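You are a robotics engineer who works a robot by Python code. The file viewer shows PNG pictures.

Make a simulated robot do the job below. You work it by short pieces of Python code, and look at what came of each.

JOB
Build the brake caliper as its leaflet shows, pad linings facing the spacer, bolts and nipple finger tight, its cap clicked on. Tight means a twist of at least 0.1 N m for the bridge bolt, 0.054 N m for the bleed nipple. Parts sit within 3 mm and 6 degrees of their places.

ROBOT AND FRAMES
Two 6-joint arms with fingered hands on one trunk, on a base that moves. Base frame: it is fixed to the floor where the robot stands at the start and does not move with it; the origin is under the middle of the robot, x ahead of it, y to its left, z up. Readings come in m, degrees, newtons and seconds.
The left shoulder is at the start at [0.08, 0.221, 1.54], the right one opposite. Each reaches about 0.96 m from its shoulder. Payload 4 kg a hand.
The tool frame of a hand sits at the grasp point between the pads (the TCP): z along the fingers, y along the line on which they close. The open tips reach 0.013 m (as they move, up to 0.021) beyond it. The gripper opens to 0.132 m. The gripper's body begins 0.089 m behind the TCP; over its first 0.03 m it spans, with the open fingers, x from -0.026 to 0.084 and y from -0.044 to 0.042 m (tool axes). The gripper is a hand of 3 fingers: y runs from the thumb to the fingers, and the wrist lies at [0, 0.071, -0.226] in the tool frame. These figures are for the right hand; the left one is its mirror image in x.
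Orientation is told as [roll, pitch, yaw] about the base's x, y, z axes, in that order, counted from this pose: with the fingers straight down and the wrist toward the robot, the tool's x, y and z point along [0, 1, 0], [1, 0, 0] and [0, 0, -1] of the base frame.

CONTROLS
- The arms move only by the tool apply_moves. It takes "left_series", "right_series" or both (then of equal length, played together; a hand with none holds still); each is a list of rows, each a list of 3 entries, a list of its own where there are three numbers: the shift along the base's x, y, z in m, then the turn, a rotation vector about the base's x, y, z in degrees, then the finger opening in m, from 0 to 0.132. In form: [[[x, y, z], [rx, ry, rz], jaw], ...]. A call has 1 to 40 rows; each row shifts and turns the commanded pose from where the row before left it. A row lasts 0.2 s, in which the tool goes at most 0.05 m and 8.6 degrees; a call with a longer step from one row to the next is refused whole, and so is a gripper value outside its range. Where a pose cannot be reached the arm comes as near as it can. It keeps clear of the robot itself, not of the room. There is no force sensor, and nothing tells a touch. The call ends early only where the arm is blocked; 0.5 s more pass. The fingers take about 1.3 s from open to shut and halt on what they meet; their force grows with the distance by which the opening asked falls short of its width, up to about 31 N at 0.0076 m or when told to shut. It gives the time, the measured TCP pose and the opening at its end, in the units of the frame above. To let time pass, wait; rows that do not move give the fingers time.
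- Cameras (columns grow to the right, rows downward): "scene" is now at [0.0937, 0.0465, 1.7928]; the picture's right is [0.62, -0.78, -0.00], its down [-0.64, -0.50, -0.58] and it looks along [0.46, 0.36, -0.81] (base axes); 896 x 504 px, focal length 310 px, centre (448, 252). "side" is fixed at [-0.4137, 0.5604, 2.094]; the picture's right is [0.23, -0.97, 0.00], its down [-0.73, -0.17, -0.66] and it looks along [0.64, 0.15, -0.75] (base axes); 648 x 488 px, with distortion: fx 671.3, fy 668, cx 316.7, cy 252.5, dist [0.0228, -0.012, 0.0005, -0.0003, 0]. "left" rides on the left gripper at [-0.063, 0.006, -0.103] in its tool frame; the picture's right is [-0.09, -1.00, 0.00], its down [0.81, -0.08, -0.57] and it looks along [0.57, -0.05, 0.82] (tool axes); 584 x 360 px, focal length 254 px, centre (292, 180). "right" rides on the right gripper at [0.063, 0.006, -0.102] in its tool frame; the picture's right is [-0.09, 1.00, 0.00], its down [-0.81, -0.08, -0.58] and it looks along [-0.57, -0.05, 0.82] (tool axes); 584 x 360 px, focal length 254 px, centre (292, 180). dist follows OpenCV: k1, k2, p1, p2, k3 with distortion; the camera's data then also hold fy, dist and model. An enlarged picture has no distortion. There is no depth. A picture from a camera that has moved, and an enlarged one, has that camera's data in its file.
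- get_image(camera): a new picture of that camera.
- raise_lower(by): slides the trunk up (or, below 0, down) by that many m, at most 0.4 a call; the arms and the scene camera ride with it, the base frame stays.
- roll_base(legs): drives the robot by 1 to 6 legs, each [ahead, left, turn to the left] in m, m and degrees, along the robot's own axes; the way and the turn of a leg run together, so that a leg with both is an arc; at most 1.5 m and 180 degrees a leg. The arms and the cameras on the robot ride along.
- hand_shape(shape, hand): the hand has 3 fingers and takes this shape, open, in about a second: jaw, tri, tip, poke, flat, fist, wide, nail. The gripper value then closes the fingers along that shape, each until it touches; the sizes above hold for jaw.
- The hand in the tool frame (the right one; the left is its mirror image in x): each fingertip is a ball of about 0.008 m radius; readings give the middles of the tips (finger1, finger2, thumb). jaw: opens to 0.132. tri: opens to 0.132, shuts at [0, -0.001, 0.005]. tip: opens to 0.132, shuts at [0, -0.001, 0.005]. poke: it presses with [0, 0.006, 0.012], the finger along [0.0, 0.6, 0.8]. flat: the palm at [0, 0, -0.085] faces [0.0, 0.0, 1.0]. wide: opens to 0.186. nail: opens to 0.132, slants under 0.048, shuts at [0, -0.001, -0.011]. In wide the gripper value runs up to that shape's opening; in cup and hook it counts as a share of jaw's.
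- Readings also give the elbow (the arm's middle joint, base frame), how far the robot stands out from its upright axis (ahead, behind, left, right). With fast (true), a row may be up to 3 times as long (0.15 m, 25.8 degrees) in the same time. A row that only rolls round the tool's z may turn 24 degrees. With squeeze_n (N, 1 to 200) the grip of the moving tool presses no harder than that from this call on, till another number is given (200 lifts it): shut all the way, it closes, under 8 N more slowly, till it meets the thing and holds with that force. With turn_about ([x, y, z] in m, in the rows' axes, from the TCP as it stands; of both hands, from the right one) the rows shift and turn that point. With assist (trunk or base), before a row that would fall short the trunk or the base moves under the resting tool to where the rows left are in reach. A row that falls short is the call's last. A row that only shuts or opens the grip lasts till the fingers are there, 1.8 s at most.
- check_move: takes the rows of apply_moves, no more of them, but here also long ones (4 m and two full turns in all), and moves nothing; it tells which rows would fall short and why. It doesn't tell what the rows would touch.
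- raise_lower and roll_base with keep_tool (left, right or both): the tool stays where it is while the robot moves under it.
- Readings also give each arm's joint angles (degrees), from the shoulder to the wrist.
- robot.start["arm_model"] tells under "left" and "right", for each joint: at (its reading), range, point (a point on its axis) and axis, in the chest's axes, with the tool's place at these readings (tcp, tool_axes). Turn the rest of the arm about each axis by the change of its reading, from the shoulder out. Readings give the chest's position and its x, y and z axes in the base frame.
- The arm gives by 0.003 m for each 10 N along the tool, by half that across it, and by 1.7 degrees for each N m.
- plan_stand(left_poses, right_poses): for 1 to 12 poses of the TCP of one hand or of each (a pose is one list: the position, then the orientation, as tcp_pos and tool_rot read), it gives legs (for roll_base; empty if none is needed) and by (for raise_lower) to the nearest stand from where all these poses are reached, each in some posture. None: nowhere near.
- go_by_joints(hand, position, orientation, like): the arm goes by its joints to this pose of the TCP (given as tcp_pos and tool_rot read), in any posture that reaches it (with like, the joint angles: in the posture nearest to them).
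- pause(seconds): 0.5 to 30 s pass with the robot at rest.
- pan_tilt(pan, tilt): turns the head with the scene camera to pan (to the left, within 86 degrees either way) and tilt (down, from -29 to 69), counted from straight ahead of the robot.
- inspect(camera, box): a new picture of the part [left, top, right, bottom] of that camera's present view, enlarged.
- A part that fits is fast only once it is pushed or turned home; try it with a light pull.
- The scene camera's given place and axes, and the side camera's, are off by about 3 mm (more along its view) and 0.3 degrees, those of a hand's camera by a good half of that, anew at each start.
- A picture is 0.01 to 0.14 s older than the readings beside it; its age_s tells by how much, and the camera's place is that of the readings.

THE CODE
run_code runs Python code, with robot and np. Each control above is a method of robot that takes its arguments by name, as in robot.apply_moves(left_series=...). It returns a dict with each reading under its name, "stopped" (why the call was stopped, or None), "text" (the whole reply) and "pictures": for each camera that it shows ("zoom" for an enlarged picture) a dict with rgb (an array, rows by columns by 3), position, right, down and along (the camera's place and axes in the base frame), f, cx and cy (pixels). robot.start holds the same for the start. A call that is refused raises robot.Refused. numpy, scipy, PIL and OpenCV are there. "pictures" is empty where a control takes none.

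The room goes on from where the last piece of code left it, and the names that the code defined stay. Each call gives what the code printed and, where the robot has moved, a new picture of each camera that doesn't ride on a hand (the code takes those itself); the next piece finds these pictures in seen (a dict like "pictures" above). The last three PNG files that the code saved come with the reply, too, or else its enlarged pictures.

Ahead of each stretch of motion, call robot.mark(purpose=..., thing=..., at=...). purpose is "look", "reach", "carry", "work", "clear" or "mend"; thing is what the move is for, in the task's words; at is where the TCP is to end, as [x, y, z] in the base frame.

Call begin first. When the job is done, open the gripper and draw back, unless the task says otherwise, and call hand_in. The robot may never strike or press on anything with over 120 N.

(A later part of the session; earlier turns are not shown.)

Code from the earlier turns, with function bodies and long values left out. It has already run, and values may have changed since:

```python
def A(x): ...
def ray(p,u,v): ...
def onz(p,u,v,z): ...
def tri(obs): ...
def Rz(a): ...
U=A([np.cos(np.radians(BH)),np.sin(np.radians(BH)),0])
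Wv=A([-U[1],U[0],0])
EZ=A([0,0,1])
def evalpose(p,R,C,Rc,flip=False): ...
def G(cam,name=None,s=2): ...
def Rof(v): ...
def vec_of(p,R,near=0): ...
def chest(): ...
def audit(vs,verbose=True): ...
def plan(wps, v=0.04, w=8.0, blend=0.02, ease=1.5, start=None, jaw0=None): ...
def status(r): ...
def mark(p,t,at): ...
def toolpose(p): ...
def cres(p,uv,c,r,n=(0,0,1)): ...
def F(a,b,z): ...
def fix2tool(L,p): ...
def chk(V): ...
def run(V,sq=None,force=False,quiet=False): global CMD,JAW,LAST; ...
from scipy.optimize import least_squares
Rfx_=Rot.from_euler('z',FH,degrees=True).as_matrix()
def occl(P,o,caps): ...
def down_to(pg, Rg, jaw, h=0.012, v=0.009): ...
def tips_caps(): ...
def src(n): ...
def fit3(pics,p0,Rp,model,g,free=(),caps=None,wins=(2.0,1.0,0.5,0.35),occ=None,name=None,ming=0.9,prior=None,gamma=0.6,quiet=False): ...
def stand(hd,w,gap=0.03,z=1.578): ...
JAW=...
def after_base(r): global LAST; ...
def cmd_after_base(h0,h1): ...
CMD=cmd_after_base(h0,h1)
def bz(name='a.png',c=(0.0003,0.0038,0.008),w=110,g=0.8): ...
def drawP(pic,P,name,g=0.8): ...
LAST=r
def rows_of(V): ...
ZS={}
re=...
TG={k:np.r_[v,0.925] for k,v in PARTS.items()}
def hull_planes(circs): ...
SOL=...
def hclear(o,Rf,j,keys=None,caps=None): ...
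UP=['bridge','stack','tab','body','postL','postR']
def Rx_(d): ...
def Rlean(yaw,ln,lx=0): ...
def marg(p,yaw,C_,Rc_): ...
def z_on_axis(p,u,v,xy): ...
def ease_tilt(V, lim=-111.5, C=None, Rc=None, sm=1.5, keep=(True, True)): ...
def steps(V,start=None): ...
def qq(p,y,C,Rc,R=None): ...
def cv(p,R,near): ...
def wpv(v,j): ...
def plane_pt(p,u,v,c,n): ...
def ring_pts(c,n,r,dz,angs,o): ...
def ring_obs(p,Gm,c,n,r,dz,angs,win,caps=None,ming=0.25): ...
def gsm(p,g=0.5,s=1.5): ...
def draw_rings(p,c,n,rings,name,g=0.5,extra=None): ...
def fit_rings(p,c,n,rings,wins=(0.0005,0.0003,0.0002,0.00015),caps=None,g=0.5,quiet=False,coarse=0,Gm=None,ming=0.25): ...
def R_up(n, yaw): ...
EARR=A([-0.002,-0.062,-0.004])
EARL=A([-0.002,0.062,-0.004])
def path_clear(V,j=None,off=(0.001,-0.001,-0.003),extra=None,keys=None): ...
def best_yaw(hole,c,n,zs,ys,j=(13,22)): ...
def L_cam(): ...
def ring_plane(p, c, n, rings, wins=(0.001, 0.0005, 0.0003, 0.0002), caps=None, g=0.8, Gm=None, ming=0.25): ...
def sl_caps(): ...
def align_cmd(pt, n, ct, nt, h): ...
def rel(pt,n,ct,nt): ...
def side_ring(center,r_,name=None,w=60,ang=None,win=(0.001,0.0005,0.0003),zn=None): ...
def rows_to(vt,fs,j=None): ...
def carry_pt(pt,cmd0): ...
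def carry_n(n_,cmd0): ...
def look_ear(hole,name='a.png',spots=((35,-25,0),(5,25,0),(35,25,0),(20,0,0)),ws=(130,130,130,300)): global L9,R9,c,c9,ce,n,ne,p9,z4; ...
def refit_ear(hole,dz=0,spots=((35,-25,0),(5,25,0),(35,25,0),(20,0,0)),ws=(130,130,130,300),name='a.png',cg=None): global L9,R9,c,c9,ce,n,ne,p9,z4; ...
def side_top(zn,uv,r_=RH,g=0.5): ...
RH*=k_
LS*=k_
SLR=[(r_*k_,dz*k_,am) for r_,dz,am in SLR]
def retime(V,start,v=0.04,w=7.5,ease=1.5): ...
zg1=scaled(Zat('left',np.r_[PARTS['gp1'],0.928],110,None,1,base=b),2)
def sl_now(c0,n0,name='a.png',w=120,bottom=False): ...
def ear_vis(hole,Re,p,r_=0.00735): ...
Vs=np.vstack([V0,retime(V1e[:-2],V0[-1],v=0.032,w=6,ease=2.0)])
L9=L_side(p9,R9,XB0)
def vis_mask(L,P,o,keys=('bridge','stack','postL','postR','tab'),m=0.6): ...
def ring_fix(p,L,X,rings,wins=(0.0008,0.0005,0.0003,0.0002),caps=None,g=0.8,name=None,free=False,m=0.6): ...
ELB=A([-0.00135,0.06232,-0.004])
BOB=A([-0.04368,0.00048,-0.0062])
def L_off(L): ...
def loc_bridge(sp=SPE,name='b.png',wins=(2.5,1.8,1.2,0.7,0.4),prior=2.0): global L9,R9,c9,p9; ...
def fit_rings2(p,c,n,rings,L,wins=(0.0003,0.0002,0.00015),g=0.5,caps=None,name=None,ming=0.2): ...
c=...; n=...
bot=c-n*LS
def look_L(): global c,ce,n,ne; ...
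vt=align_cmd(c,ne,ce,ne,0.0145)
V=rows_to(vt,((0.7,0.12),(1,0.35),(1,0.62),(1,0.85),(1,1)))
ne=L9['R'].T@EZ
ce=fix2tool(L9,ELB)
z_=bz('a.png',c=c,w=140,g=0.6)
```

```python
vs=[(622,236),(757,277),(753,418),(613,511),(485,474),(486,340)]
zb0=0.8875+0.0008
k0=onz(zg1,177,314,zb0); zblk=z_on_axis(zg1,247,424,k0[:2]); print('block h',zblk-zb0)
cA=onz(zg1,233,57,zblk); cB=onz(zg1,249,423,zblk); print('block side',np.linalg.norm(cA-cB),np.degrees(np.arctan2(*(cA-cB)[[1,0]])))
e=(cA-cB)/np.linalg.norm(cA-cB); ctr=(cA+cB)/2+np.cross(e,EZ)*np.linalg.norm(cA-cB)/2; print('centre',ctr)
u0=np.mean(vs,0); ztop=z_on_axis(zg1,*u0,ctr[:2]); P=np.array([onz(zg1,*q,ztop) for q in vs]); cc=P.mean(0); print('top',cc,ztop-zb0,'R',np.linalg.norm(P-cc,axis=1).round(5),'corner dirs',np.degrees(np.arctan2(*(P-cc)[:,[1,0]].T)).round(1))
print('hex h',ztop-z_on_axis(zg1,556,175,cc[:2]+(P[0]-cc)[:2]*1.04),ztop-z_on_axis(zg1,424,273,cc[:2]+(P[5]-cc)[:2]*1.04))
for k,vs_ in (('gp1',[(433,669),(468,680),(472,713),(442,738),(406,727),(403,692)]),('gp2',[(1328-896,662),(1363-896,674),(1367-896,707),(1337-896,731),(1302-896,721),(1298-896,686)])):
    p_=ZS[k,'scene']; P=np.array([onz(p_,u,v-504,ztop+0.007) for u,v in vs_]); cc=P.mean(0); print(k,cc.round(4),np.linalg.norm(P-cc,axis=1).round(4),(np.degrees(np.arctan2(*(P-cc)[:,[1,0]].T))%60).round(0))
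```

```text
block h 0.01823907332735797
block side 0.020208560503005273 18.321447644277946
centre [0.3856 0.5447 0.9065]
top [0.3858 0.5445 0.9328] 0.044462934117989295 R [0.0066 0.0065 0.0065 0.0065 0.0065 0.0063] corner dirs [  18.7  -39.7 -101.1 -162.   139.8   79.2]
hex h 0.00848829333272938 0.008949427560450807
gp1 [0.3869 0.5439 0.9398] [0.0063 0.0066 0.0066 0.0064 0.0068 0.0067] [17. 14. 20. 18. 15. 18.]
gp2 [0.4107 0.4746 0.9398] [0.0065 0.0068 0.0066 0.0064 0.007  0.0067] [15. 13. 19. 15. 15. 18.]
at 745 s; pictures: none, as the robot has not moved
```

```python
SOL['slL']=(hull_planes([(-2,62,10)]),-4,8)
C_,Rc_=chest(); LP=0.045
for lx in (-5,-9):
    n_=Rx_(lx).T@A([0,0,-1.]); c_=A([0.0003,0.0055,0.0])
    for nm,hole,ys in (('L',EARL,range(52,85,4)),('R',EARR,range(-20,13,4))):
        out=[]
        for y in ys:
            Rw=R_up(n_,y); Rf=Rfx_.T@Rw; cl=min(hclear(np.r_[hole[:2]*1000,z_]-Rf@c_*1000,Rf,j,UP)[0] for z_,j in [(z_,3) for z_ in range(56,17,-4)]+[(20,16)])
            out.append((y,cl,qq(F(*hole[:2],0.0555)-Rw@c_,0,C_,Rc_,Rw)[1]))
        print(lx,nm,out)
for k,xy in (('gp1',(0.3858,0.5445)),('gp2',(0.4097,0.4745))):
    for y in (48.75,78.75,108.75,-71.25):
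        R=Rlean(y,0,-8); o=[]
        for z_ in (0.932,0.96,0.985):
            e=evalpose(np.r_[xy,z_],R,C_,Rc_); el=Rc_.T@(e[3][3]-C_); o.append((int(e[0][5]),int(e[1]),el[:2].round(3).tolist()))
        print(k,y,o)
```

```text
-5 L [(52, -1.2, -117), (56, -0.6, -117), (60, 0.0, -117), (64, 0.7, -117), (68, 1.5, -116), (72, 2.2, -116), (76, 0.2, -115), (80, -1.7, -115), (84, -3.7, -114)]
-5 R [(-20, -3.6, -108), (-16, -1.6, -110), (-12, 0.3, -111), (-8, 2.3, -113), (-4, 2.2, -114), (0, 1.4, -115), (4, 0.8, -117), (8, 0.1, -118), (12, -0.5, -119)]
-9 L [(52, -1.2, -116), (56, -0.5, -116), (60, 0.1, -116), (64, 0.8, -116), (68, 1.6, -115), (72, 2.3, -115), (76, 0.3, -114), (80, -1.7, -114), (84, -3.7, -113)]
-9 R [(-20, -3.6, -107), (-16, -1.6, -108), (-12, 0.4, -110), (-8, 2.4, -111), (-4, 2.3, -112), (0, 1.6, -114), (4, 0.9, -115), (8, 0.2, -116), (12, -0.4, -117)]
gp1 48.75 [(-110, 4, [-0.02, 0.138]), (-114, 0, [-0.022, 0.135]), (-118, -3, [-0.023, 0.135])]
gp1 78.75 [(-97, 17, [-0.026, 0.122]), (-101, 13, [-0.029, 0.119]), (-105, 9, [-0.03, 0.118])]
gp1 108.75 [(-81, 31, [-0.037, 0.108]), (-85, 26, [-0.041, 0.104]), (-88, 22, [-0.042, 0.103])]
gp1 -71.25 [(-101, 13, [-0.051, 0.167]), (-105, 9, [-0.054, 0.166]), (-108, 6, [-0.056, 0.165])]
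gp2 48.75 [(-104, 10, [-0.018, 0.18]), (-108, 6, [-0.021, 0.179]), (-111, 3, [-0.021, 0.179])]
gp2 78.75 [(-89, 25, [-0.033, 0.17]), (-92, 22, [-0.036, 0.169]), (-96, 18, [-0.037, 0.168])]
gp2 108.75 [(-71, 33, [-0.051, 0.165]), (-75, 28, [-0.055, 0.163]), (-79, 24, [-0.056, 0.163])]
gp2 -71.25 [(-110, 4, [-0.018, 0.208]), (-114, 0, [-0.021, 0.207]), (-118, -3, [-0.021, 0.207])]
at 745 s; pictures: none, as the robot has not moved
```

```python
c0=CMD.copy(); ty=Rof(CMD)[:,1]
V=np.array([np.r_[c0[:3]+ty*dy/1000+[0,0,dz/1000],c0[3:],j] for dy,dz,j in ((0,-1.5,0.008),(0.3,-2.2,0.016),(0.5,-1.5,0.024))])
pm=Vs[-1].copy(); pm[:3]+=Rfx_@A([0,0.002,0.004])
fs=A([0.06,0.2,0.4,0.62,0.82,0.95,1]); V2=np.array([np.r_[V[-1,:3]+(pm[:3]-V[-1,:3])*f,V[-1,3:6]+(pm[3:6]-V[-1,3:6])*max(0,(f-0.3)/0.7),0.024] for f in fs])
V=np.vstack([V,V2]); print(steps(V),chk(V),[qq(v[:3],0,*chest(),Rof(v))[1] for v in V],path_clear(V[2:],off=L_off(L9),keys=UP))
```

```text
(np.float64(0.0137), np.float64(4.43)) ok [-105, -105, -105, -106, -109, -111, -113, -113, -113, -113] [(2.9, 't', 'body'), (3.5, 't', 'body'), (6.4, 't', 'stack'), (7.1, 't', 'stack'), (7.8, 't', 'bridge'), (8.9, 't', 'bridge'), (12.1, 't', 'bridge'), (13.8, 't', 'bridge')]
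at 745 s; pictures: scene, side
```

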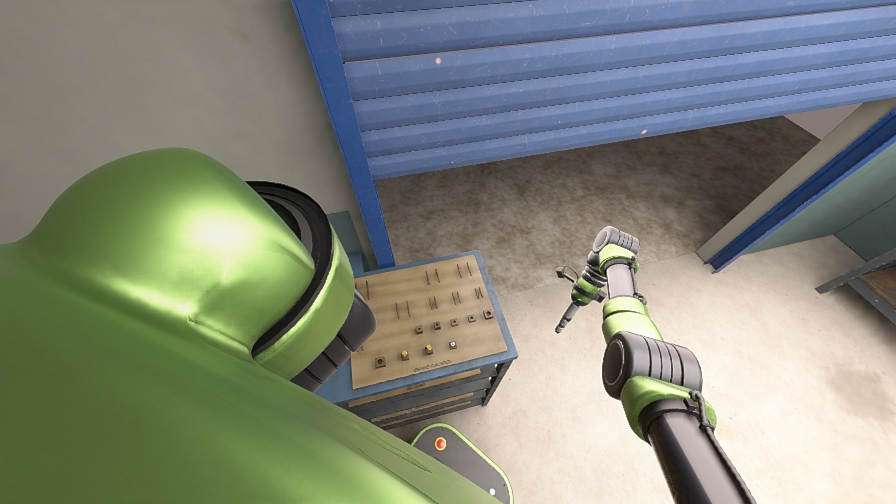

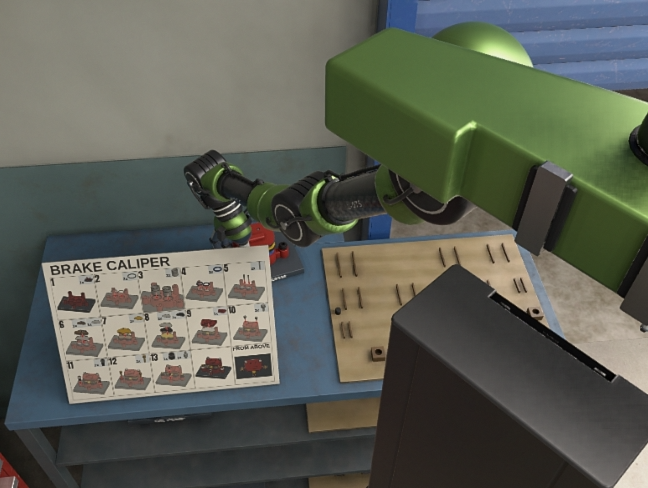

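```python
mark('clear','guide sleeve',pm); r=run(V,sq=5); print(LAST['left_fingertips'])
DFIX=A([0.001,0,0.0008]); loc_bridge(name=None,wins=(3,2,1.2,0.7,0.4)); ne=L9['R'].T@EZ; ce=fix2tool(L9,ELB); cs_=ce+ne*0.012
z_=bz(None,c=cs_,w=98); cs_,ns_=fit_rings2(z_,cs_,ne,SLR[:2],L9,wins=(0.0008,0.0005,0.0003,0.0002),name='a.png'); rel(cs_,ns_,ce,ne)
SLB=ring_fix(z_,L9,ELB+[0,0,0.012],[(RH,0),(0.0074,0)],g=0.5,free=True,name='b.png')
```

```text
t 748.3 stop None | tcp [0.5107 0.9816 0.9995] tilt [ 17.49 -11.59] yaw 65.66 | meas-cmd mm [ 1.1 -2.7 -2.9] [0.02 0.42 0.23] | open 0.0258 trunk 1.5783
[[-0.0117, 0.0201, 0.0048], [0.0118, 0.0199, 0.0052], [0.0, -0.0207, 0.0048]]
part at [-55.86 -36.93  15.23] a [-0.5285  0.7854  0.3222] up [-0.0543  0.3475 -0.9361] n 153 inl 136 med 0.042 g [18.8  24.15  1.88  9.97  4.45  3.53 12.  ]
tool [ -5.32  64.19  69.26   8.26 -18.87  32.51] dfix [0.43 1.52 1.62]
top [ -0.16 -18.66  58.7 ] deg [-3.32 19.98] inl 217 221 bottom [  1.97 -31.48  93.11]
height 11.83 lateral [0.18 0.52 0.18] tilt diff [-0.2  0.1]
ring [-0.98 62.7   8.  ] dr -0.0 inl 217 219
at 748 s; pictures: scene, side, a.png, b.png
```

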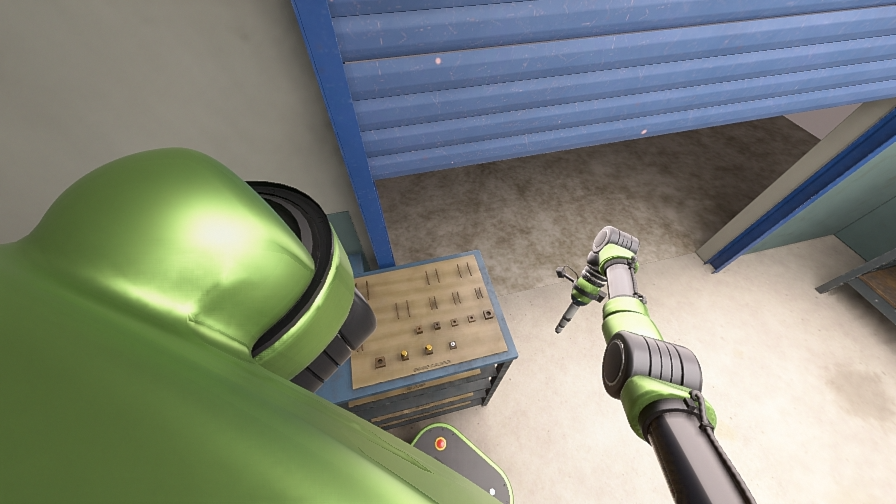

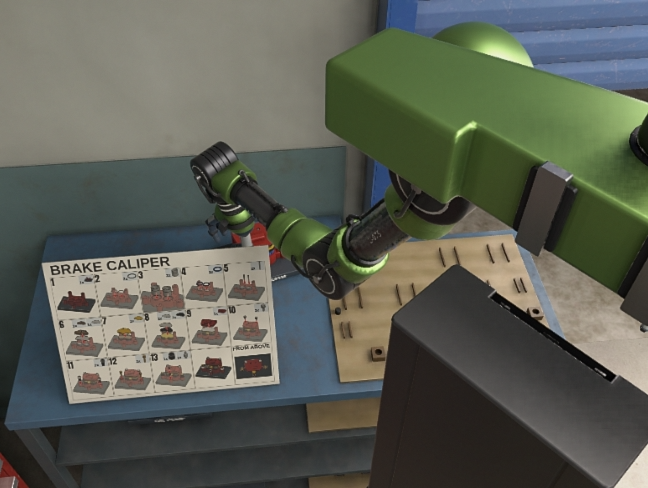

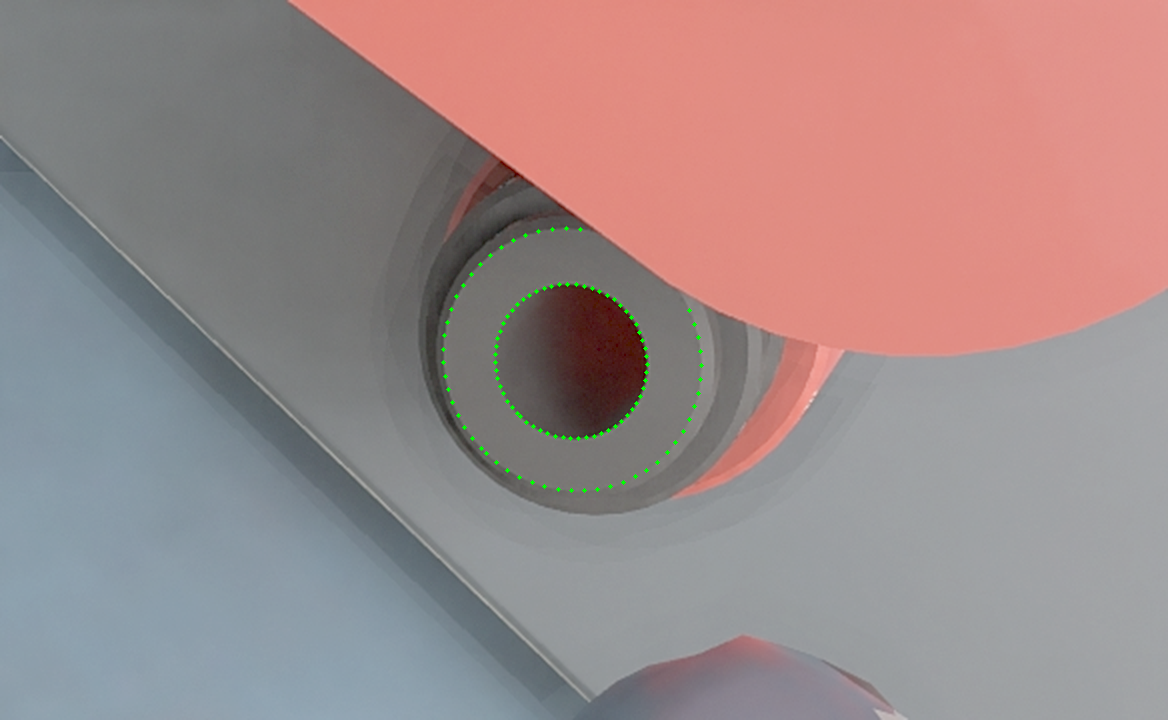

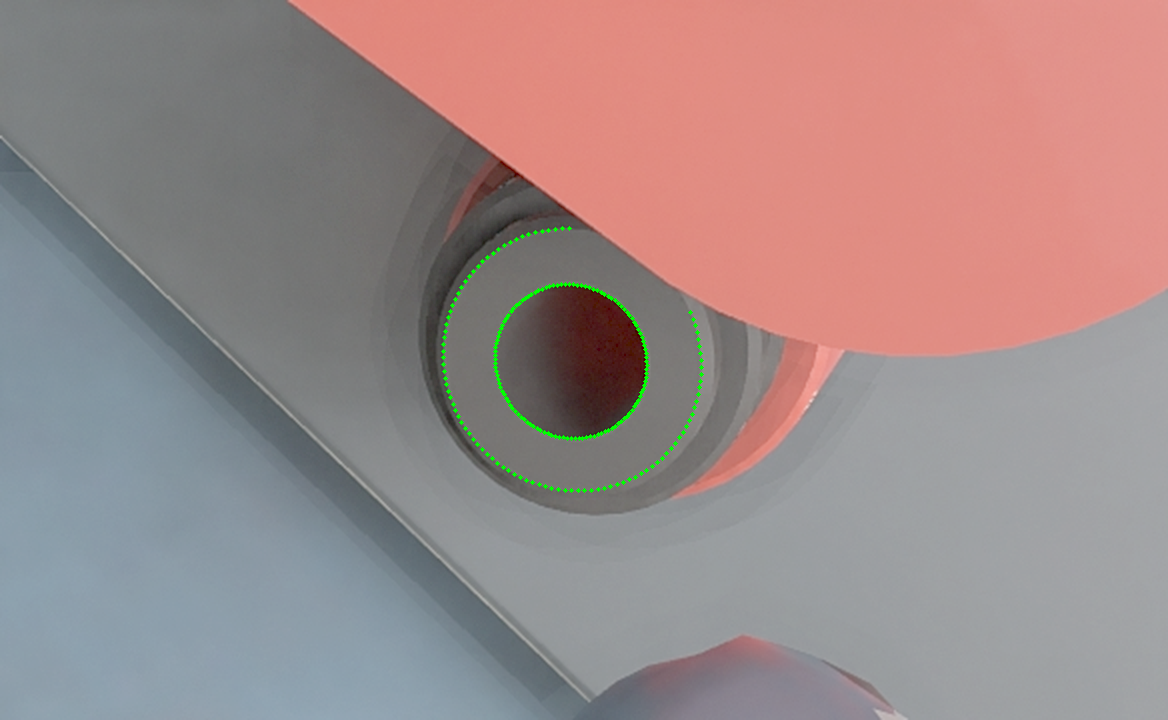

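```python
PGP=A([0.0004,0.0040,0.0047]); DGP=0.0036; ygp=55; Rg=Rlean(ygp,0,-8); top1=A([0.3858,0.5445,0.9325])
vg=cv(top1-[0,0,DGP]-Rg@PGP+[-0.001,0.001,0.0025],Rg,ygp); va=vg.copy(); va[2]+=0.024
c0=CMD.copy()
V1=plan([(c0[0]+0.004,c0[1]-0.012,1.012,66,0.024,*c0[3:5]),(0.52,0.86,1.012,66,0.026,10,-8),(0.43,0.64,0.985,60,0.028,*va[3:5]),wpv(va,0.028)],v=0.04,w=6,blend=0.03,ease=2.0)
V1e,s_=ease_tilt(V1,lim=-113); V=retime(V1e,np.r_[CMD,JAW],v=0.04,w=6.5,ease=2.0); print(len(V),s_,steps(V),audit(V),chk(V)); print(path_clear(V))
Vd=np.array([np.r_[vg,0.02]]); print(chk(np.vstack([V,Vd])))
```

```text
15 [ 3.   7.  11.  14.  15.5 15.5 15.  14.  13.  11.   8.2  5.5  2.7  0. ] (np.float64(0.0372), np.float64(3.32)) {'joint': (2.025, 3), 'elbow': (75.984, 0), 'leaf': (0.029, 4), 'camleaf': (0.137, 2), 'post': (0.143, 4), 'wall': (0.121, 0)} left hand would fall short: row 13, 14, 15 (row 13: the arm would meet the robot's body; short by 0.03 m and 3.0 degrees; no clear posture reaches the last pose from here; it does with the base 0.1 m 
[(14.1, 't', 'bridge'), (17.2, 't', 'bridge'), (30.3, 'f2', 'bridge'), (34.6, 'f1', 'bridge'), (51.5, 'f1', 'bridge'), (80.7, 'f1', 'bridge'), (99,), (99,), (99,)]
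left hand would fall short: row 13, 14, 15 (row 13: the arm would meet the robot's body; short by 0.03 m and 3.0 degrees; no clear posture reaches the last pose from here; it does with the base 0.1 m
at 748 s; pictures: scene, side
```

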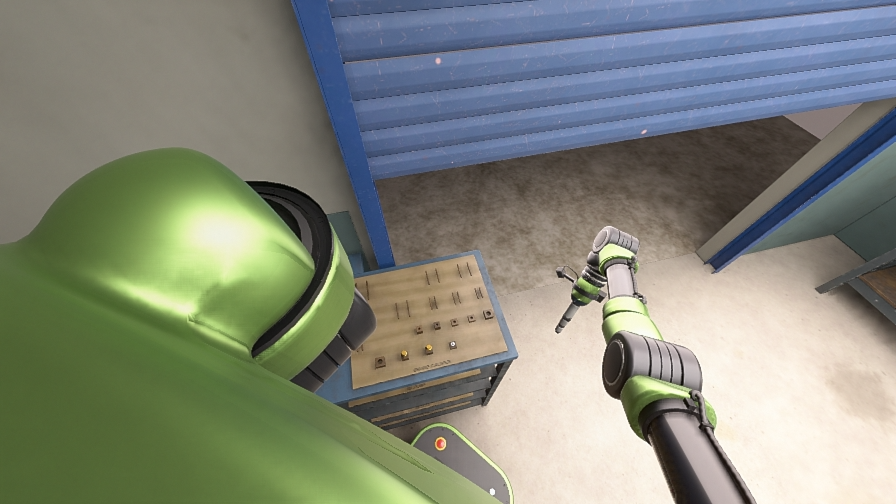

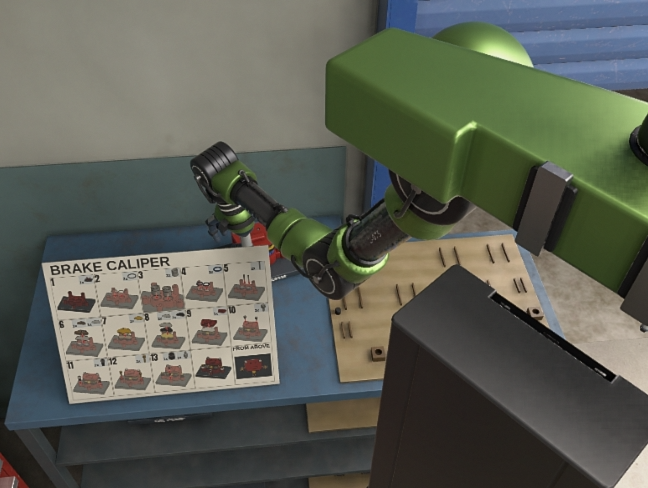

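```python
def try_pose(p,R,yaw,pre=None):
    pre=[np.r_[0.52,0.86,1.02,10,-8,100,0.03],np.r_[0.50,0.6,0.99,0,0,120,0.03],np.r_[0.52,0.42,0.96,0,0,80,0.03]] if pre is None else pre
    W=np.array(pre+[np.r_[cv(p,R,yaw),0.03]]); t=robot.check_move(left_series=rows_of(W))['text'].split('\n')[0]
    if t.startswith('every'): return 'ok'
    m=re.search(r'short by ([\d.]+) m',t); return ('B' if 'body' in t else 'x')+(m.group(1) if m else '')+('' if ('row %d'%len(W)) in t.split('(')[0] else '?')
for k,xy in (('gp1',(0.3858,0.5445)),('gp2',(0.4097,0.4745))):
    for lx in (0,-5,-8):
        print(k,lx,[(y,try_pose(np.r_[xy,0.935],Rlean(y,0,lx),y)) for y in (40,49,60,70,80,109)])
```

```text
gp1 0 [(40, 'x0.093?'), (49, 'x0.093?'), (60, 'x0.093?'), (70, 'x0.093?'), (80, 'x0.093?'), (109, 'x0.093?')]
gp1 -5 [(40, 'x0.093?'), (49, 'x0.093?'), (60, 'x0.093?'), (70, 'x0.093?'), (80, 'x0.093?'), (109, 'x0.093?')]
gp1 -8 [(40, 'x0.093?'), (49, 'x0.093?'), (60, 'x0.093?'), (70, 'x0.093?'), (80, 'x0.093?'), (109, 'x0.093?')]
gp2 0 [(40, 'x0.093?'), (49, 'x0.093?'), (60, 'x0.093?'), (70, 'x0.093?'), (80, 'x0.093?'), (109, 'x0.093?')]
gp2 -5 [(40, 'x0.093?'), (49, 'x0.093?'), (60, 'x0.093?'), (70, 'x0.093?'), (80, 'x0.093?'), (109, 'x0.093?')]
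gp2 -8 [(40, 'x0.093?'), (49, 'x0.093?'), (60, 'x0.093?'), (70, 'x0.093?'), (80, 'x0.093?'), (109, 'x0.093?')]
at 748 s; pictures: scene, side
```

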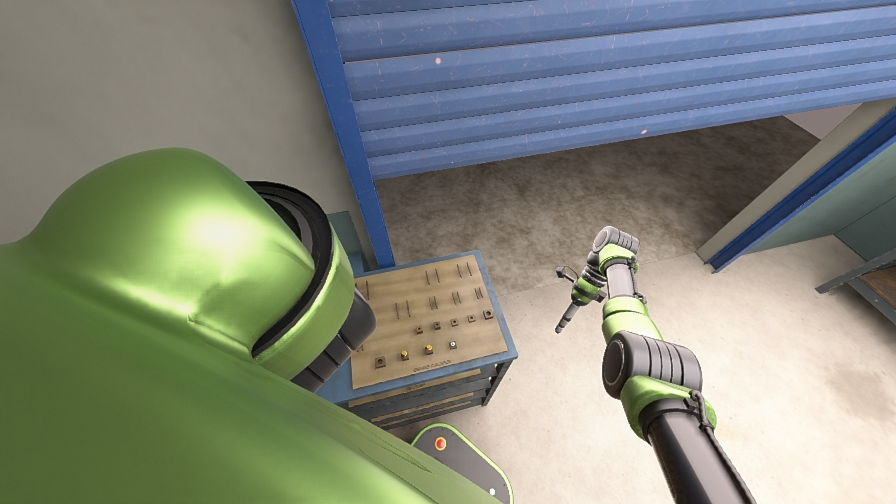

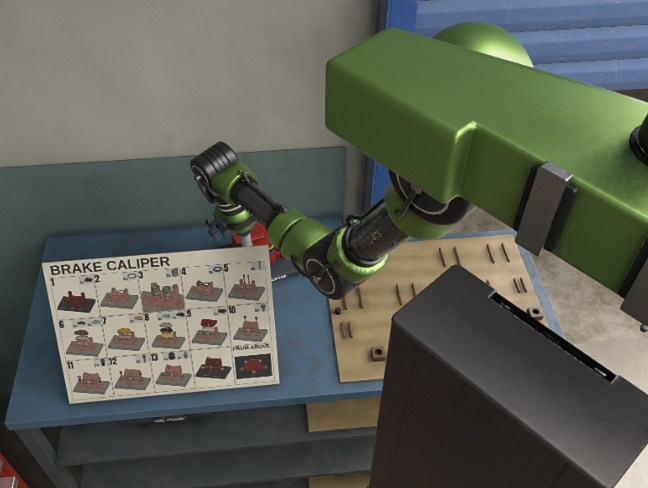

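```python
PRE=[V[2],V[5],V[8],np.r_[0.50,0.66,0.98,10,-5,100,0.03]]
print(chk(np.array(PRE)))
for k,xy in (('gp1',(0.3858,0.5445)),('gp2',(0.4097,0.4745)),('nip',(0.432,0.404))):
    for lx in (0,-8):
        print(k,lx,[(y,try_pose(np.r_[xy,0.935 if k!='nip' else 0.905],Rlean(y,0,lx),y,PRE+[np.r_[xy[0]+0.1,xy[1],0.93,0,0,95,0.03]])) for y in (49,60,70,80,109)])
print(robot.check_move(left_series=rows_of(np.vstack([V,Vd])))['text'])
```

```text
ok
gp1 0 [(49, 'x0.017'), (60, 'ok'), (70, 'ok'), (80, 'B0.006'), (109, 'B0.035')]
gp1 -8 [(49, 'ok'), (60, 'B0.004'), (70, 'B0.009'), (80, 'B0.015'), (109, 'B0.032')]
gp2 0 [(49, 'ok'), (60, 'ok'), (70, 'ok'), (80, 'ok'), (109, 'B0.02')]
gp2 -8 [(49, 'ok'), (60, 'ok'), (70, 'ok'), (80, 'ok'), (109, 'B0.015')]
nip 0 [(49, 'ok'), (60, 'ok'), (70, 'ok'), (80, 'ok'), (109, 'ok')]
nip -8 [(49, 'ok'), (60, 'ok'), (70, 'ok'), (80, 'ok'), (109, 'ok')]
left hand would fall short: row 13, 14, 15 (row 13: the arm would meet the robot's body; short by 0.03 m and 3.0 degrees; no clear posture reaches the last pose from here; it does with the base 0.1 m ahead and 0.0 to the left; it does with the tool turned by [9.0, 12.0, 2.0] degrees about the base axes; with assist the robot looks for a place from which the rows are in reach)
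left fingertips at the last pose, as now bent (base frame): [[0.405, 0.551, 0.93], [0.386, 0.564, 0.93], [0.372, 0.524, 0.926]]
at 748 s; pictures: scene, side
```

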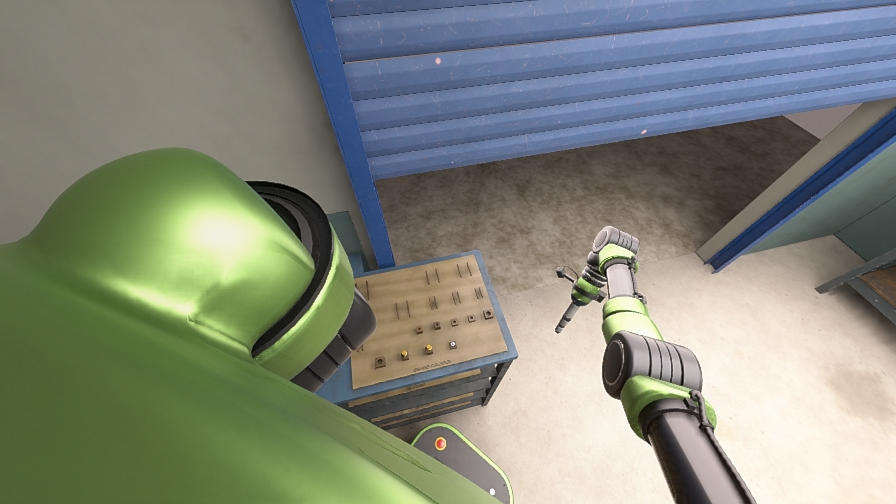

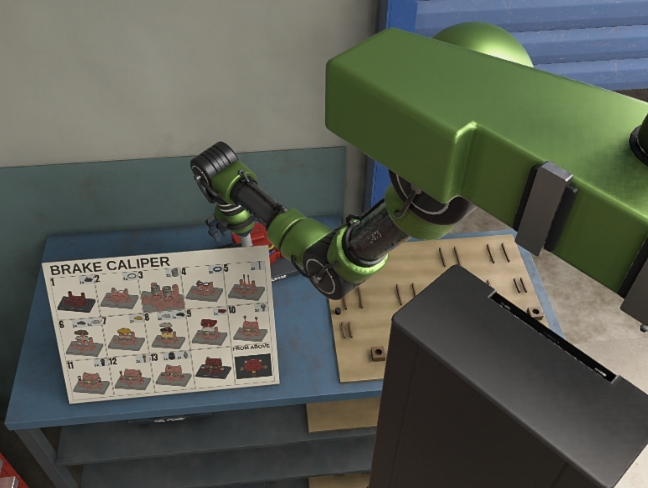

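```python
def try_stance(vs,C1,R1_,pre):
    C_,Rc_=chest(); T=Rc_@R1_.T
    W=[np.r_[vec_of(C_+T@(v[:3]-C1),T@Rof(v),v[5]+np.degrees(np.arctan2(T[1,0],T[0,0]))),0.03] for v in vs]
    t=robot.check_move(left_series=rows_of(np.array(pre+W)))['text'].split('\n')[0]
    if t.startswith('every'): return 'ok'
    m=re.search(r'short by ([\d.]+) m',t); return ('B' if 'body' in t else 'x')+(m.group(1) if m else '')+t[26:].split('(')[0][:16]
C_,Rc_=chest(); print(C_,stand(-33,0.373)[0])
PRE2=PRE+[np.r_[0.50,0.54,0.93,0,0,95,0.03]]
def gp_rows(top,y,lx):
    R=Rlean(y,0,lx); v=cv(top-[0,0,DGP]-R@PGP+[-0.001,0.001,0.0025],R,y); return [v+[0,0,h_,0,0,0] for h_ in (0,0.012,0.024)]
for y,lx in ((46,-10),(49,-8),(52,-7),(56,-5)): print('here',y,lx,try_stance(gp_rows(top1,y,lx),C_,Rc_,PRE2))
n_=Rx_(-6).T@A([0,0,-1.]); c_=A([0.0003,0.0045,0.001])
for du,dw,dh in ((-0.015,0,0),(-0.025,0,0),(-0.025,0.01,0),(0,0,6),(-0.01,0,6),(-0.02,0.01,6),(0,-0.015,8)):
    C1=C_+du*U+dw*Wv; R1_=Rz(dh)@Rc_; o=[]
    for hole,y in ((EARL,71),(EARR,-6)):
        Rw=R_up(n_,y); o.append([qq(F(*hole[:2],z_)-Rw@c_,0,C1,R1_,Rw) for z_ in (0.0555,0.024)])
    print(du,dw,dh,[try_stance(gp_rows(top1,y,-8),C1,R1_,PRE2) for y in (49,56,65)],o,'boss',marg(TG['boss'],-85,C1,R1_))
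```

```text
[0.0176 0.4003 1.5783] [0.0158 0.397  1.578 ]
here 46 -10 B0.007: row 6, 7, 8 
here 49 -8 B0.012: row 7, 8 
here 52 -7 B0.009: row 7, 8 
here 56 -5 ok
-0.015 0 0 ['ok', 'ok', 'ok'] [[(43, -113, 66), (31, -105, 63)], [(60, -112, 98), (52, -106, 91)]] boss (32, 76, 41, 142)
-0.025 0 0 ['ok', 'ok', 'ok'] [[(39, -111, 72), (22, -101, 74)], [(56, -111, 100), (48, -105, 93)]] boss (33, 73, 41, 142)
-0.025 0.01 0 ['ok', 'ok', 'ok'] [[(42, -112, 67), (29, -104, 65)], [(57, -112, 96), (49, -106, 90)]] boss (34, 74, 39, 142)
0 0 6 ['ok', 'ok', 'ok'] [[(51, -116, 54), (42, -109, 47)], [(63, -114, 90), (56, -109, 83)]] boss (40, 78, 37, 142)
-0.01 0 6 ['ok', 'ok', 'ok'] [[(47, -115, 59), (37, -107, 54)], [(60, -113, 91), (53, -107, 85)]] boss (41, 76, 37, 142)
-0.02 0.01 6 ['ok', 'ok', 'ok'] [[(46, -114, 60), (35, -106, 55)], [(58, -113, 90), (50, -107, 84)]] boss (43, 75, 35, 142)
0 -0.015 8 ['ok', 'ok', 'ok'] [[(48, -115, 59), (38, -108, 53)], [(62, -113, 93), (54, -108, 86)]] boss (42, 77, 39, 142)
at 748 s; pictures: scene, side
```

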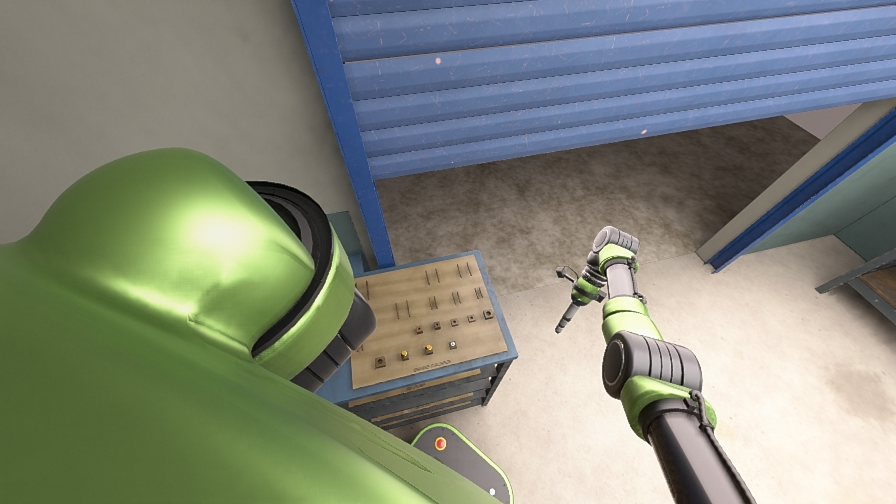

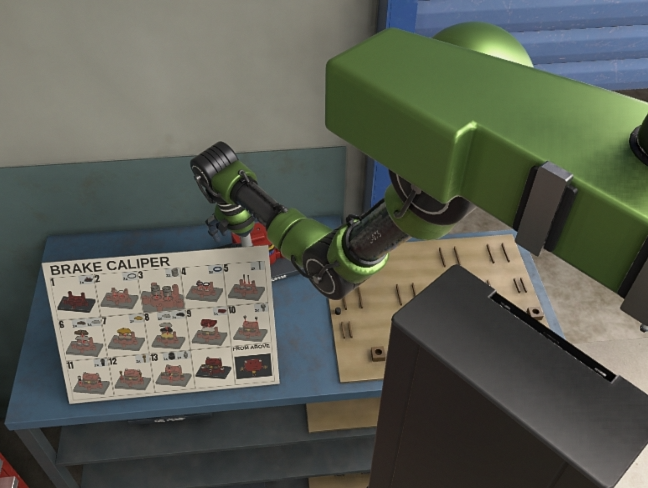

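```python
STEP=0.022; ygp=52; Rg=Rlean(ygp,0,-8)
vg=cv(top1-[0,0,DGP]-Rg@PGP+[-0.001,0.001,0.0025],Rg,ygp); va=vg.copy(); va[2]+=0.026; vb=va.copy(); vb[:3]+=STEP*U
c0=CMD.copy()
V1=plan([(c0[0]+0.004,c0[1]-0.012,1.012,66,0.024,*c0[3:5]),(0.525,0.86,1.012,66,0.026,10,-8),(0.47,0.64,0.985,60,0.028,*va[3:5]),wpv(vb,0.028)],v=0.04,w=6,blend=0.03,ease=2.0)
V1e,s_=ease_tilt(V1,lim=-113); V=retime(V1e,np.r_[CMD,JAW],v=0.04,w=6.5,ease=2.0); print(len(V),s_,steps(V),audit(V),chk(V)); print(min(path_clear(V)))
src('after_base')
if chk(V)=='ok':
    mark('reach','guide pin',vg); r=run(V,sq=4); h0=A(LAST['robot x, y, heading']); print(h0)
```

```text
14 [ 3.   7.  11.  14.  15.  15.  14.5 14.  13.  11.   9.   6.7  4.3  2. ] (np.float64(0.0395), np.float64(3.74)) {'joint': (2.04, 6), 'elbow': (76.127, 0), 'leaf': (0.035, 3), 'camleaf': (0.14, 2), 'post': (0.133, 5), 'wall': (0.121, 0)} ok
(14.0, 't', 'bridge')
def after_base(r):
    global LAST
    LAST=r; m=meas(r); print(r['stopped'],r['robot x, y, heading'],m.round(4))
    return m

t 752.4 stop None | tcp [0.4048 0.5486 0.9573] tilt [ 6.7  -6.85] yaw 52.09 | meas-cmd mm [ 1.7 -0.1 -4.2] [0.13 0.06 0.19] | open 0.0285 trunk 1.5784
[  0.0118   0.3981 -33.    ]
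at 752 s; pictures: scene, side
```

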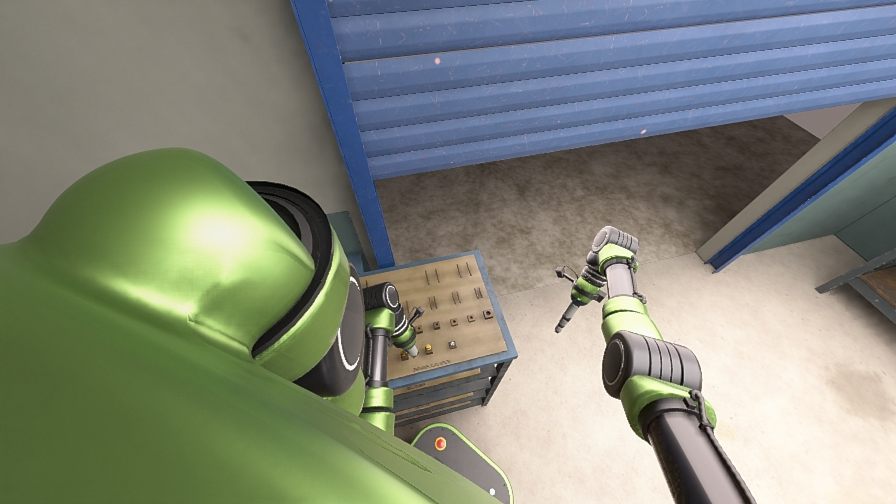

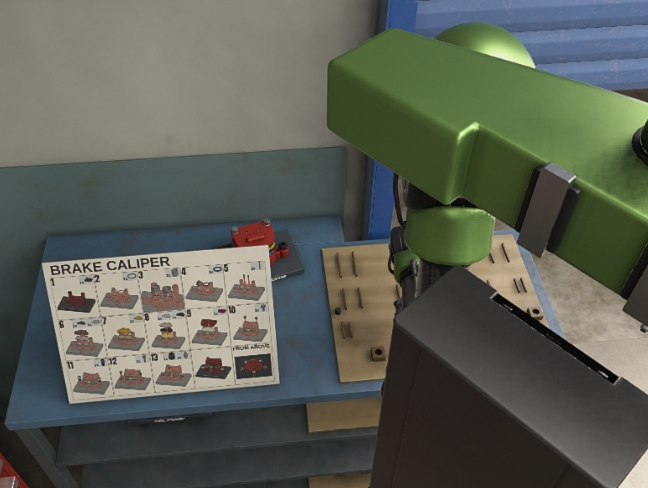

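```python
dl=Rz(33)@(-STEP*U); print(dl)
r=robot.roll_base(legs=[[round(float(dl[0]),4),round(float(dl[1]),4),0]]); m=after_base(r); h1=A(r['robot x, y, heading'])
CMD=cmd_after_base(h0,h1); status(r); print(r['chest position'],r['right_tcp_pos'])
b=G('left'); pT,RT=toolpose(b); up=RT.T@EZ; ct=RT.T@(top1-pT); print(ct*1000,up)
z1=bz('a.png',c=ct+[0,0,0.008],w=110,g=0.9)
```

```text
[-0.0136 -0.0173  0.    ]
None [-0.0056, 0.3949, -33.1] [ 0.3819  0.5413  0.9592  6.8454 -6.8357 52.0992]
t 753.9 stop None | tcp [0.3819 0.5413 0.9592] tilt [ 6.85 -6.84] yaw 52.1 | meas-cmd mm [-4.1 -3.5 -2.3] [0.28 0.09 0.3 ] | open 0.0285 trunk 1.5786
[-0.0073, 0.39, 1.5786] [0.4989, 0.0674, 1.0266]
[-0.6708  1.7778 25.5664] [-0.0253  0.1673 -0.9856]
at 754 s; pictures: scene, side, a.png
```

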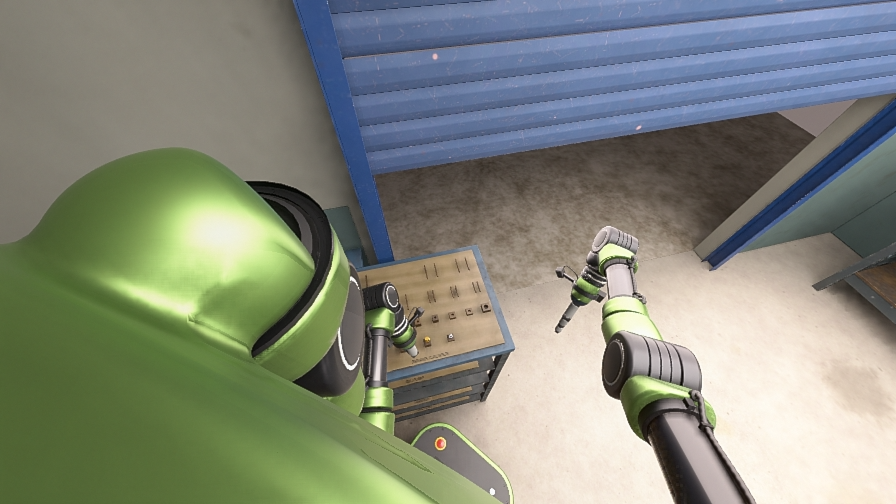

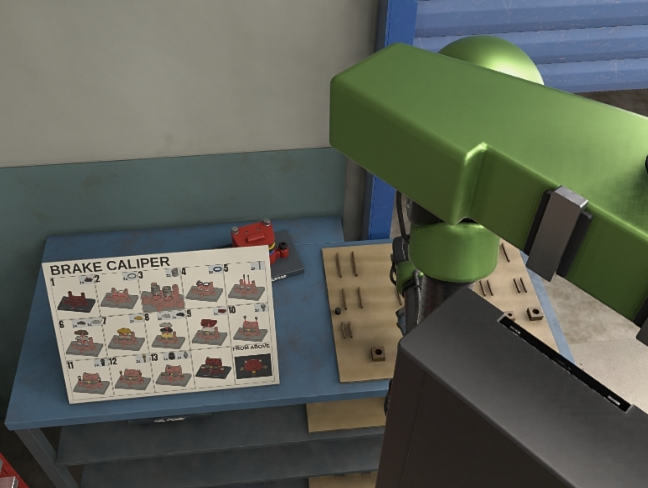

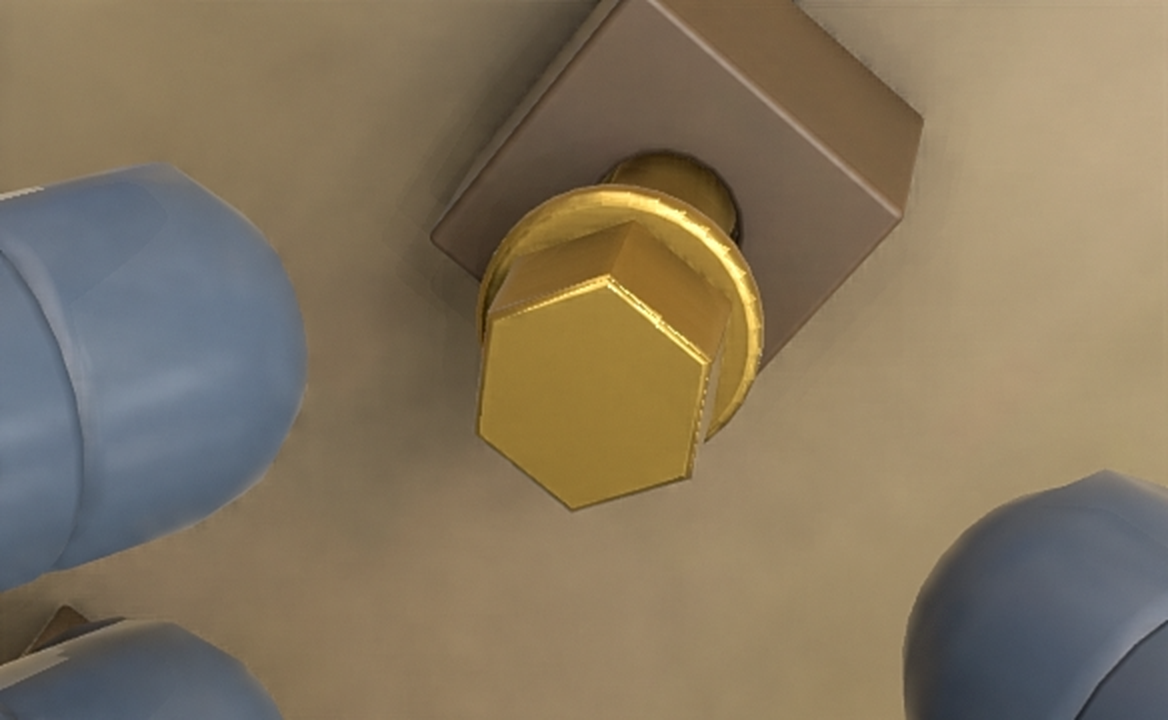

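```python
CMD[:2]+=[-0.0056,-0.0031]; CMD[5]+=0.1; status(LAST)
vs=[(608,287),(702,362),(688,474),(574,508),(481,431),(493,321)]
cb=RT.T@(np.r_[top1[:2],0.8883+0.018]-pT); cs=[plane_pt(z1,*q,cb,up) for q in ((432,237),(901,216))]; print('block diag',np.linalg.norm(cs[0]-cs[1])/np.sqrt(2)*1000,(pT+RT@np.mean(cs,0)).round(4))
for dz in (-0.001,0,0.001):
    P=np.array([plane_pt(z1,*q,ct+up*dz,up) for q in vs]); cc=P.mean(0); print(dz,(cc*1000).round(2),np.linalg.norm(P-cc,axis=1).round(5).mean(),(pT+RT@cc).round(4))
print('tri with earlier',tri([(zg1,*np.mean([(622,236),(757,277),(753,418),(613,511),(485,474),(486,340)],0)),({**z1,'position':pT+RT@A(z1['position']),'right':RT@z1['right'],'down':RT@z1['down'],'along':RT@z1['along']},*np.mean(vs,0))]))
P=np.array([plane_pt(z1,*q,ct,up) for q in vs]); cc=P.mean(0)
def depth_of(p,u,v,X,n):
    o,d=ray(p,u,v); s=np.linalg.lstsq(np.c_[d,n],X-o,rcond=None)[0]; return s[1]
for q,i in (((633,222),0),((728,297),1),((515,258),5)): print('hex h',depth_of(z1,*q,cc+(P[i]-cc)*1.055,up))
for dz in (0.008,0.009,0.010): print(dz,[round(np.linalg.norm(plane_pt(z1,*q,cc-up*dz,up)-(cc-up*dz))*1000,2) for q in ((620,184),(720,225),(762,320),(748,395),(520,215),(480,290))])
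```

```text
t 753.9 stop None | tcp [0.3819 0.5413 0.9592] tilt [ 6.85 -6.84] yaw 52.1 | meas-cmd mm [ 1.5 -0.4 -2.3] [0.28 0.09 0.2 ] | open 0.0285 trunk 1.5786
block diag 20.252292992915688 [0.3869 0.5435 0.9063]
-0.001 [-1.64  1.46 26.55] 0.006401666666666667 [0.3865 0.5438 0.9315]
0 [-2.11  1.5  25.56] 0.006353333333333332 [0.3868 0.5434 0.9325]
0.001 [-2.58  1.53 24.56] 0.006303333333333334 [0.387  0.543  0.9335]
tri with earlier (array([0.3859, 0.5439, 0.9313]), [0.0005, 0.0005])
hex h 0.008595804485996488
hex h 0.00880524529149479
hex h 0.008310969992699636
0.008 [np.float64(8.78), np.float64(8.85), np.float64(8.16), np.float64(7.8), np.float64(8.54), np.float64(7.88)]
0.009 [np.float64(8.44), np.float64(8.49), np.float64(7.98), np.float64(7.85), np.float64(8.39), np.float64(7.98)]
0.01 [np.float64(8.09), np.float64(8.14), np.float64(7.82), np.float64(7.93), np.float64(8.25), np.float64(8.1)]
at 754 s; pictures: none, as the robot has not moved
```

```python
def hexe(AF,z,flag,n=10,trim=0.1):
    out=[]
    for k in range(6):
        a=np.radians(60*k); nv=A([np.cos(a),np.sin(a)]); tv_=A([-nv[1],nv[0]]); s=AF/np.sqrt(3)
        for f in np.linspace(-0.5+trim,0.5-trim,n): out.append(np.r_[nv*AF/2+tv_*s*f,z,nv,flag])
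    return np.array(out)
def rng_(r_,z,flag,n=72):
    t=np.linspace(0,2*np.pi,n,endpoint=False); return np.c_[r_*np.cos(t),r_*np.sin(t),np.full(n,z),np.cos(t),np.sin(t),np.full(n,flag)]
def gp_model(g):
    At,AF,hh,rf,zf,rs,Lp=g; parts=[(hexe(AF,-0.3,1),'top'),(hexe(AF,-hh,-1),'base'),(rng_(rf,-zf,-1),'fl')]
    if Lp>0: parts.append((rng_(rs,-Lp,-1,90),'bot'))
    return np.vstack([p for p,_ in parts]),np.array(sum([[l]*len(p) for p,l in parts],[]))
def R_from(n,xdir):
    x=A(xdir)-n*(A(xdir)@n); x/=np.linalg.norm(x); return np.c_[x,np.cross(n,x),n]
gG=A([11.05,11.7,8.5,8.0,10.0,4.0,0]); Rp=R_from(up,(P[0]+P[1])/2-cc)
pg_,Rp2,gG2=fit3([z1],cc,Rp,gp_model,gG,free=[2,3,4],wins=(0.6,0.4,0.3,0.25),name='a.png',gamma=0.9,prior=20.0,ming=1.0)
print('flat dir in tool',np.degrees(np.arctan2(Rp2[1,0],Rp2[0,0]))%60)
```

```text
part at [ 1.32  1.45 32.03] a [-0.8368 -0.5431 -0.0691] up [-0.027   0.167  -0.9856] n 92 inl 73 med 0.037 g [11.05 11.7  11.23  8.41 11.81  4.    0.  ]
flat dir in tool 32.98570604092501
at 754 s; pictures: a.png
```

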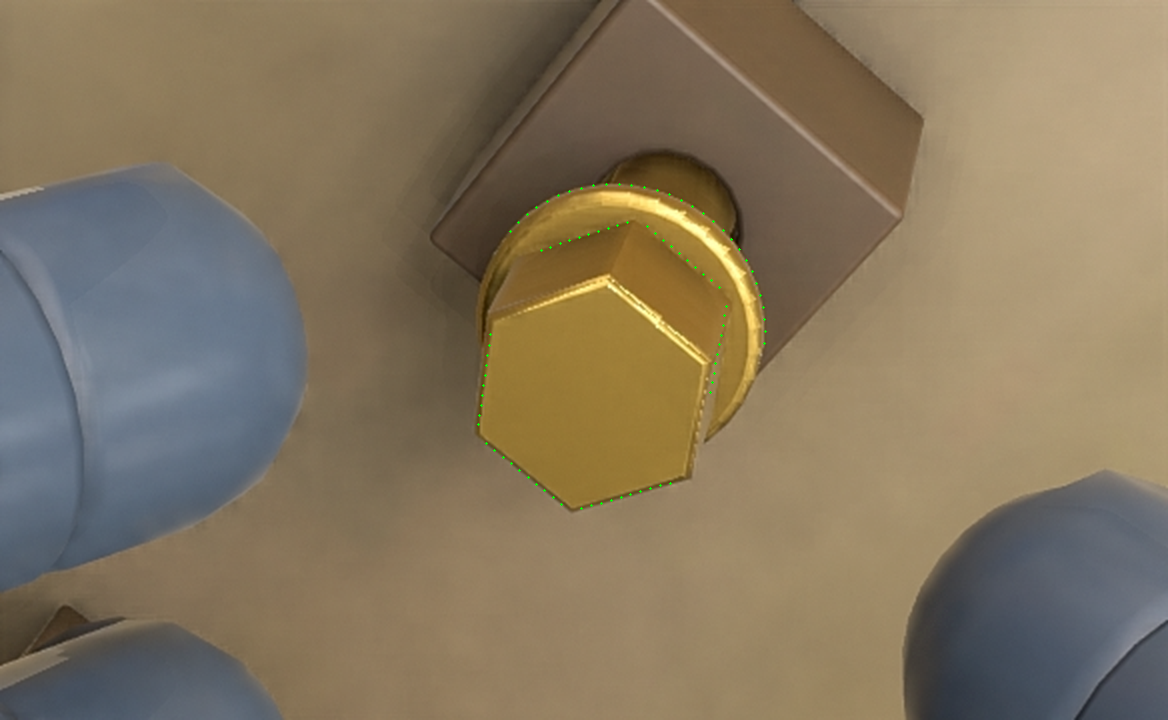

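```python
ctop=A([-0.0019,0.0015,0.0260]); ptop=PGP+up*DGP
Rt=Rlean(ygp-1.5,0,-8); Rtool_up=Rt.T@EZ; ptop=PGP+Rtool_up*DGP
errR=RT@Rof(CMD).T; pw=pT+RT@ctop
ptgt=CMD[:3]+(pw-errR@Rt@ptop-pT)+[0,0,0.001]
V=down_to(ptgt,Rt,0.018,h=0.013,v=0.010); print(len(V),steps(V),chk(V),(ptgt-CMD[:3])*1000)
zprev,vsprev,pTp,RTp=z1,vs,pT.copy(),RT.copy()
r=run(V,sq=4); print(LAST['left_fingertips'])
b=G('left'); pT,RT=toolpose(b); up=RT.T@EZ; z2=bz('a.png',c=ptop+[0,0,0.008],w=110,g=0.9)
```

```text
4 (np.float64(0.0086), np.float64(1.63)) ok [  2.9763  -0.7999 -23.844 ]
t 755.2 stop None | tcp [0.3862 0.5408 0.9345] tilt [ 6.43 -4.78] yaw 50.53 | meas-cmd mm [ 2.9 -0.1 -3.2] [0.26 0.31 0.03] | open 0.0171 trunk 1.5785
[[-0.0117, 0.0172, 0.0048], [0.0121, 0.0172, 0.0055], [0.0003, -0.0181, 0.004]]
at 755 s; pictures: scene, side, a.png
```

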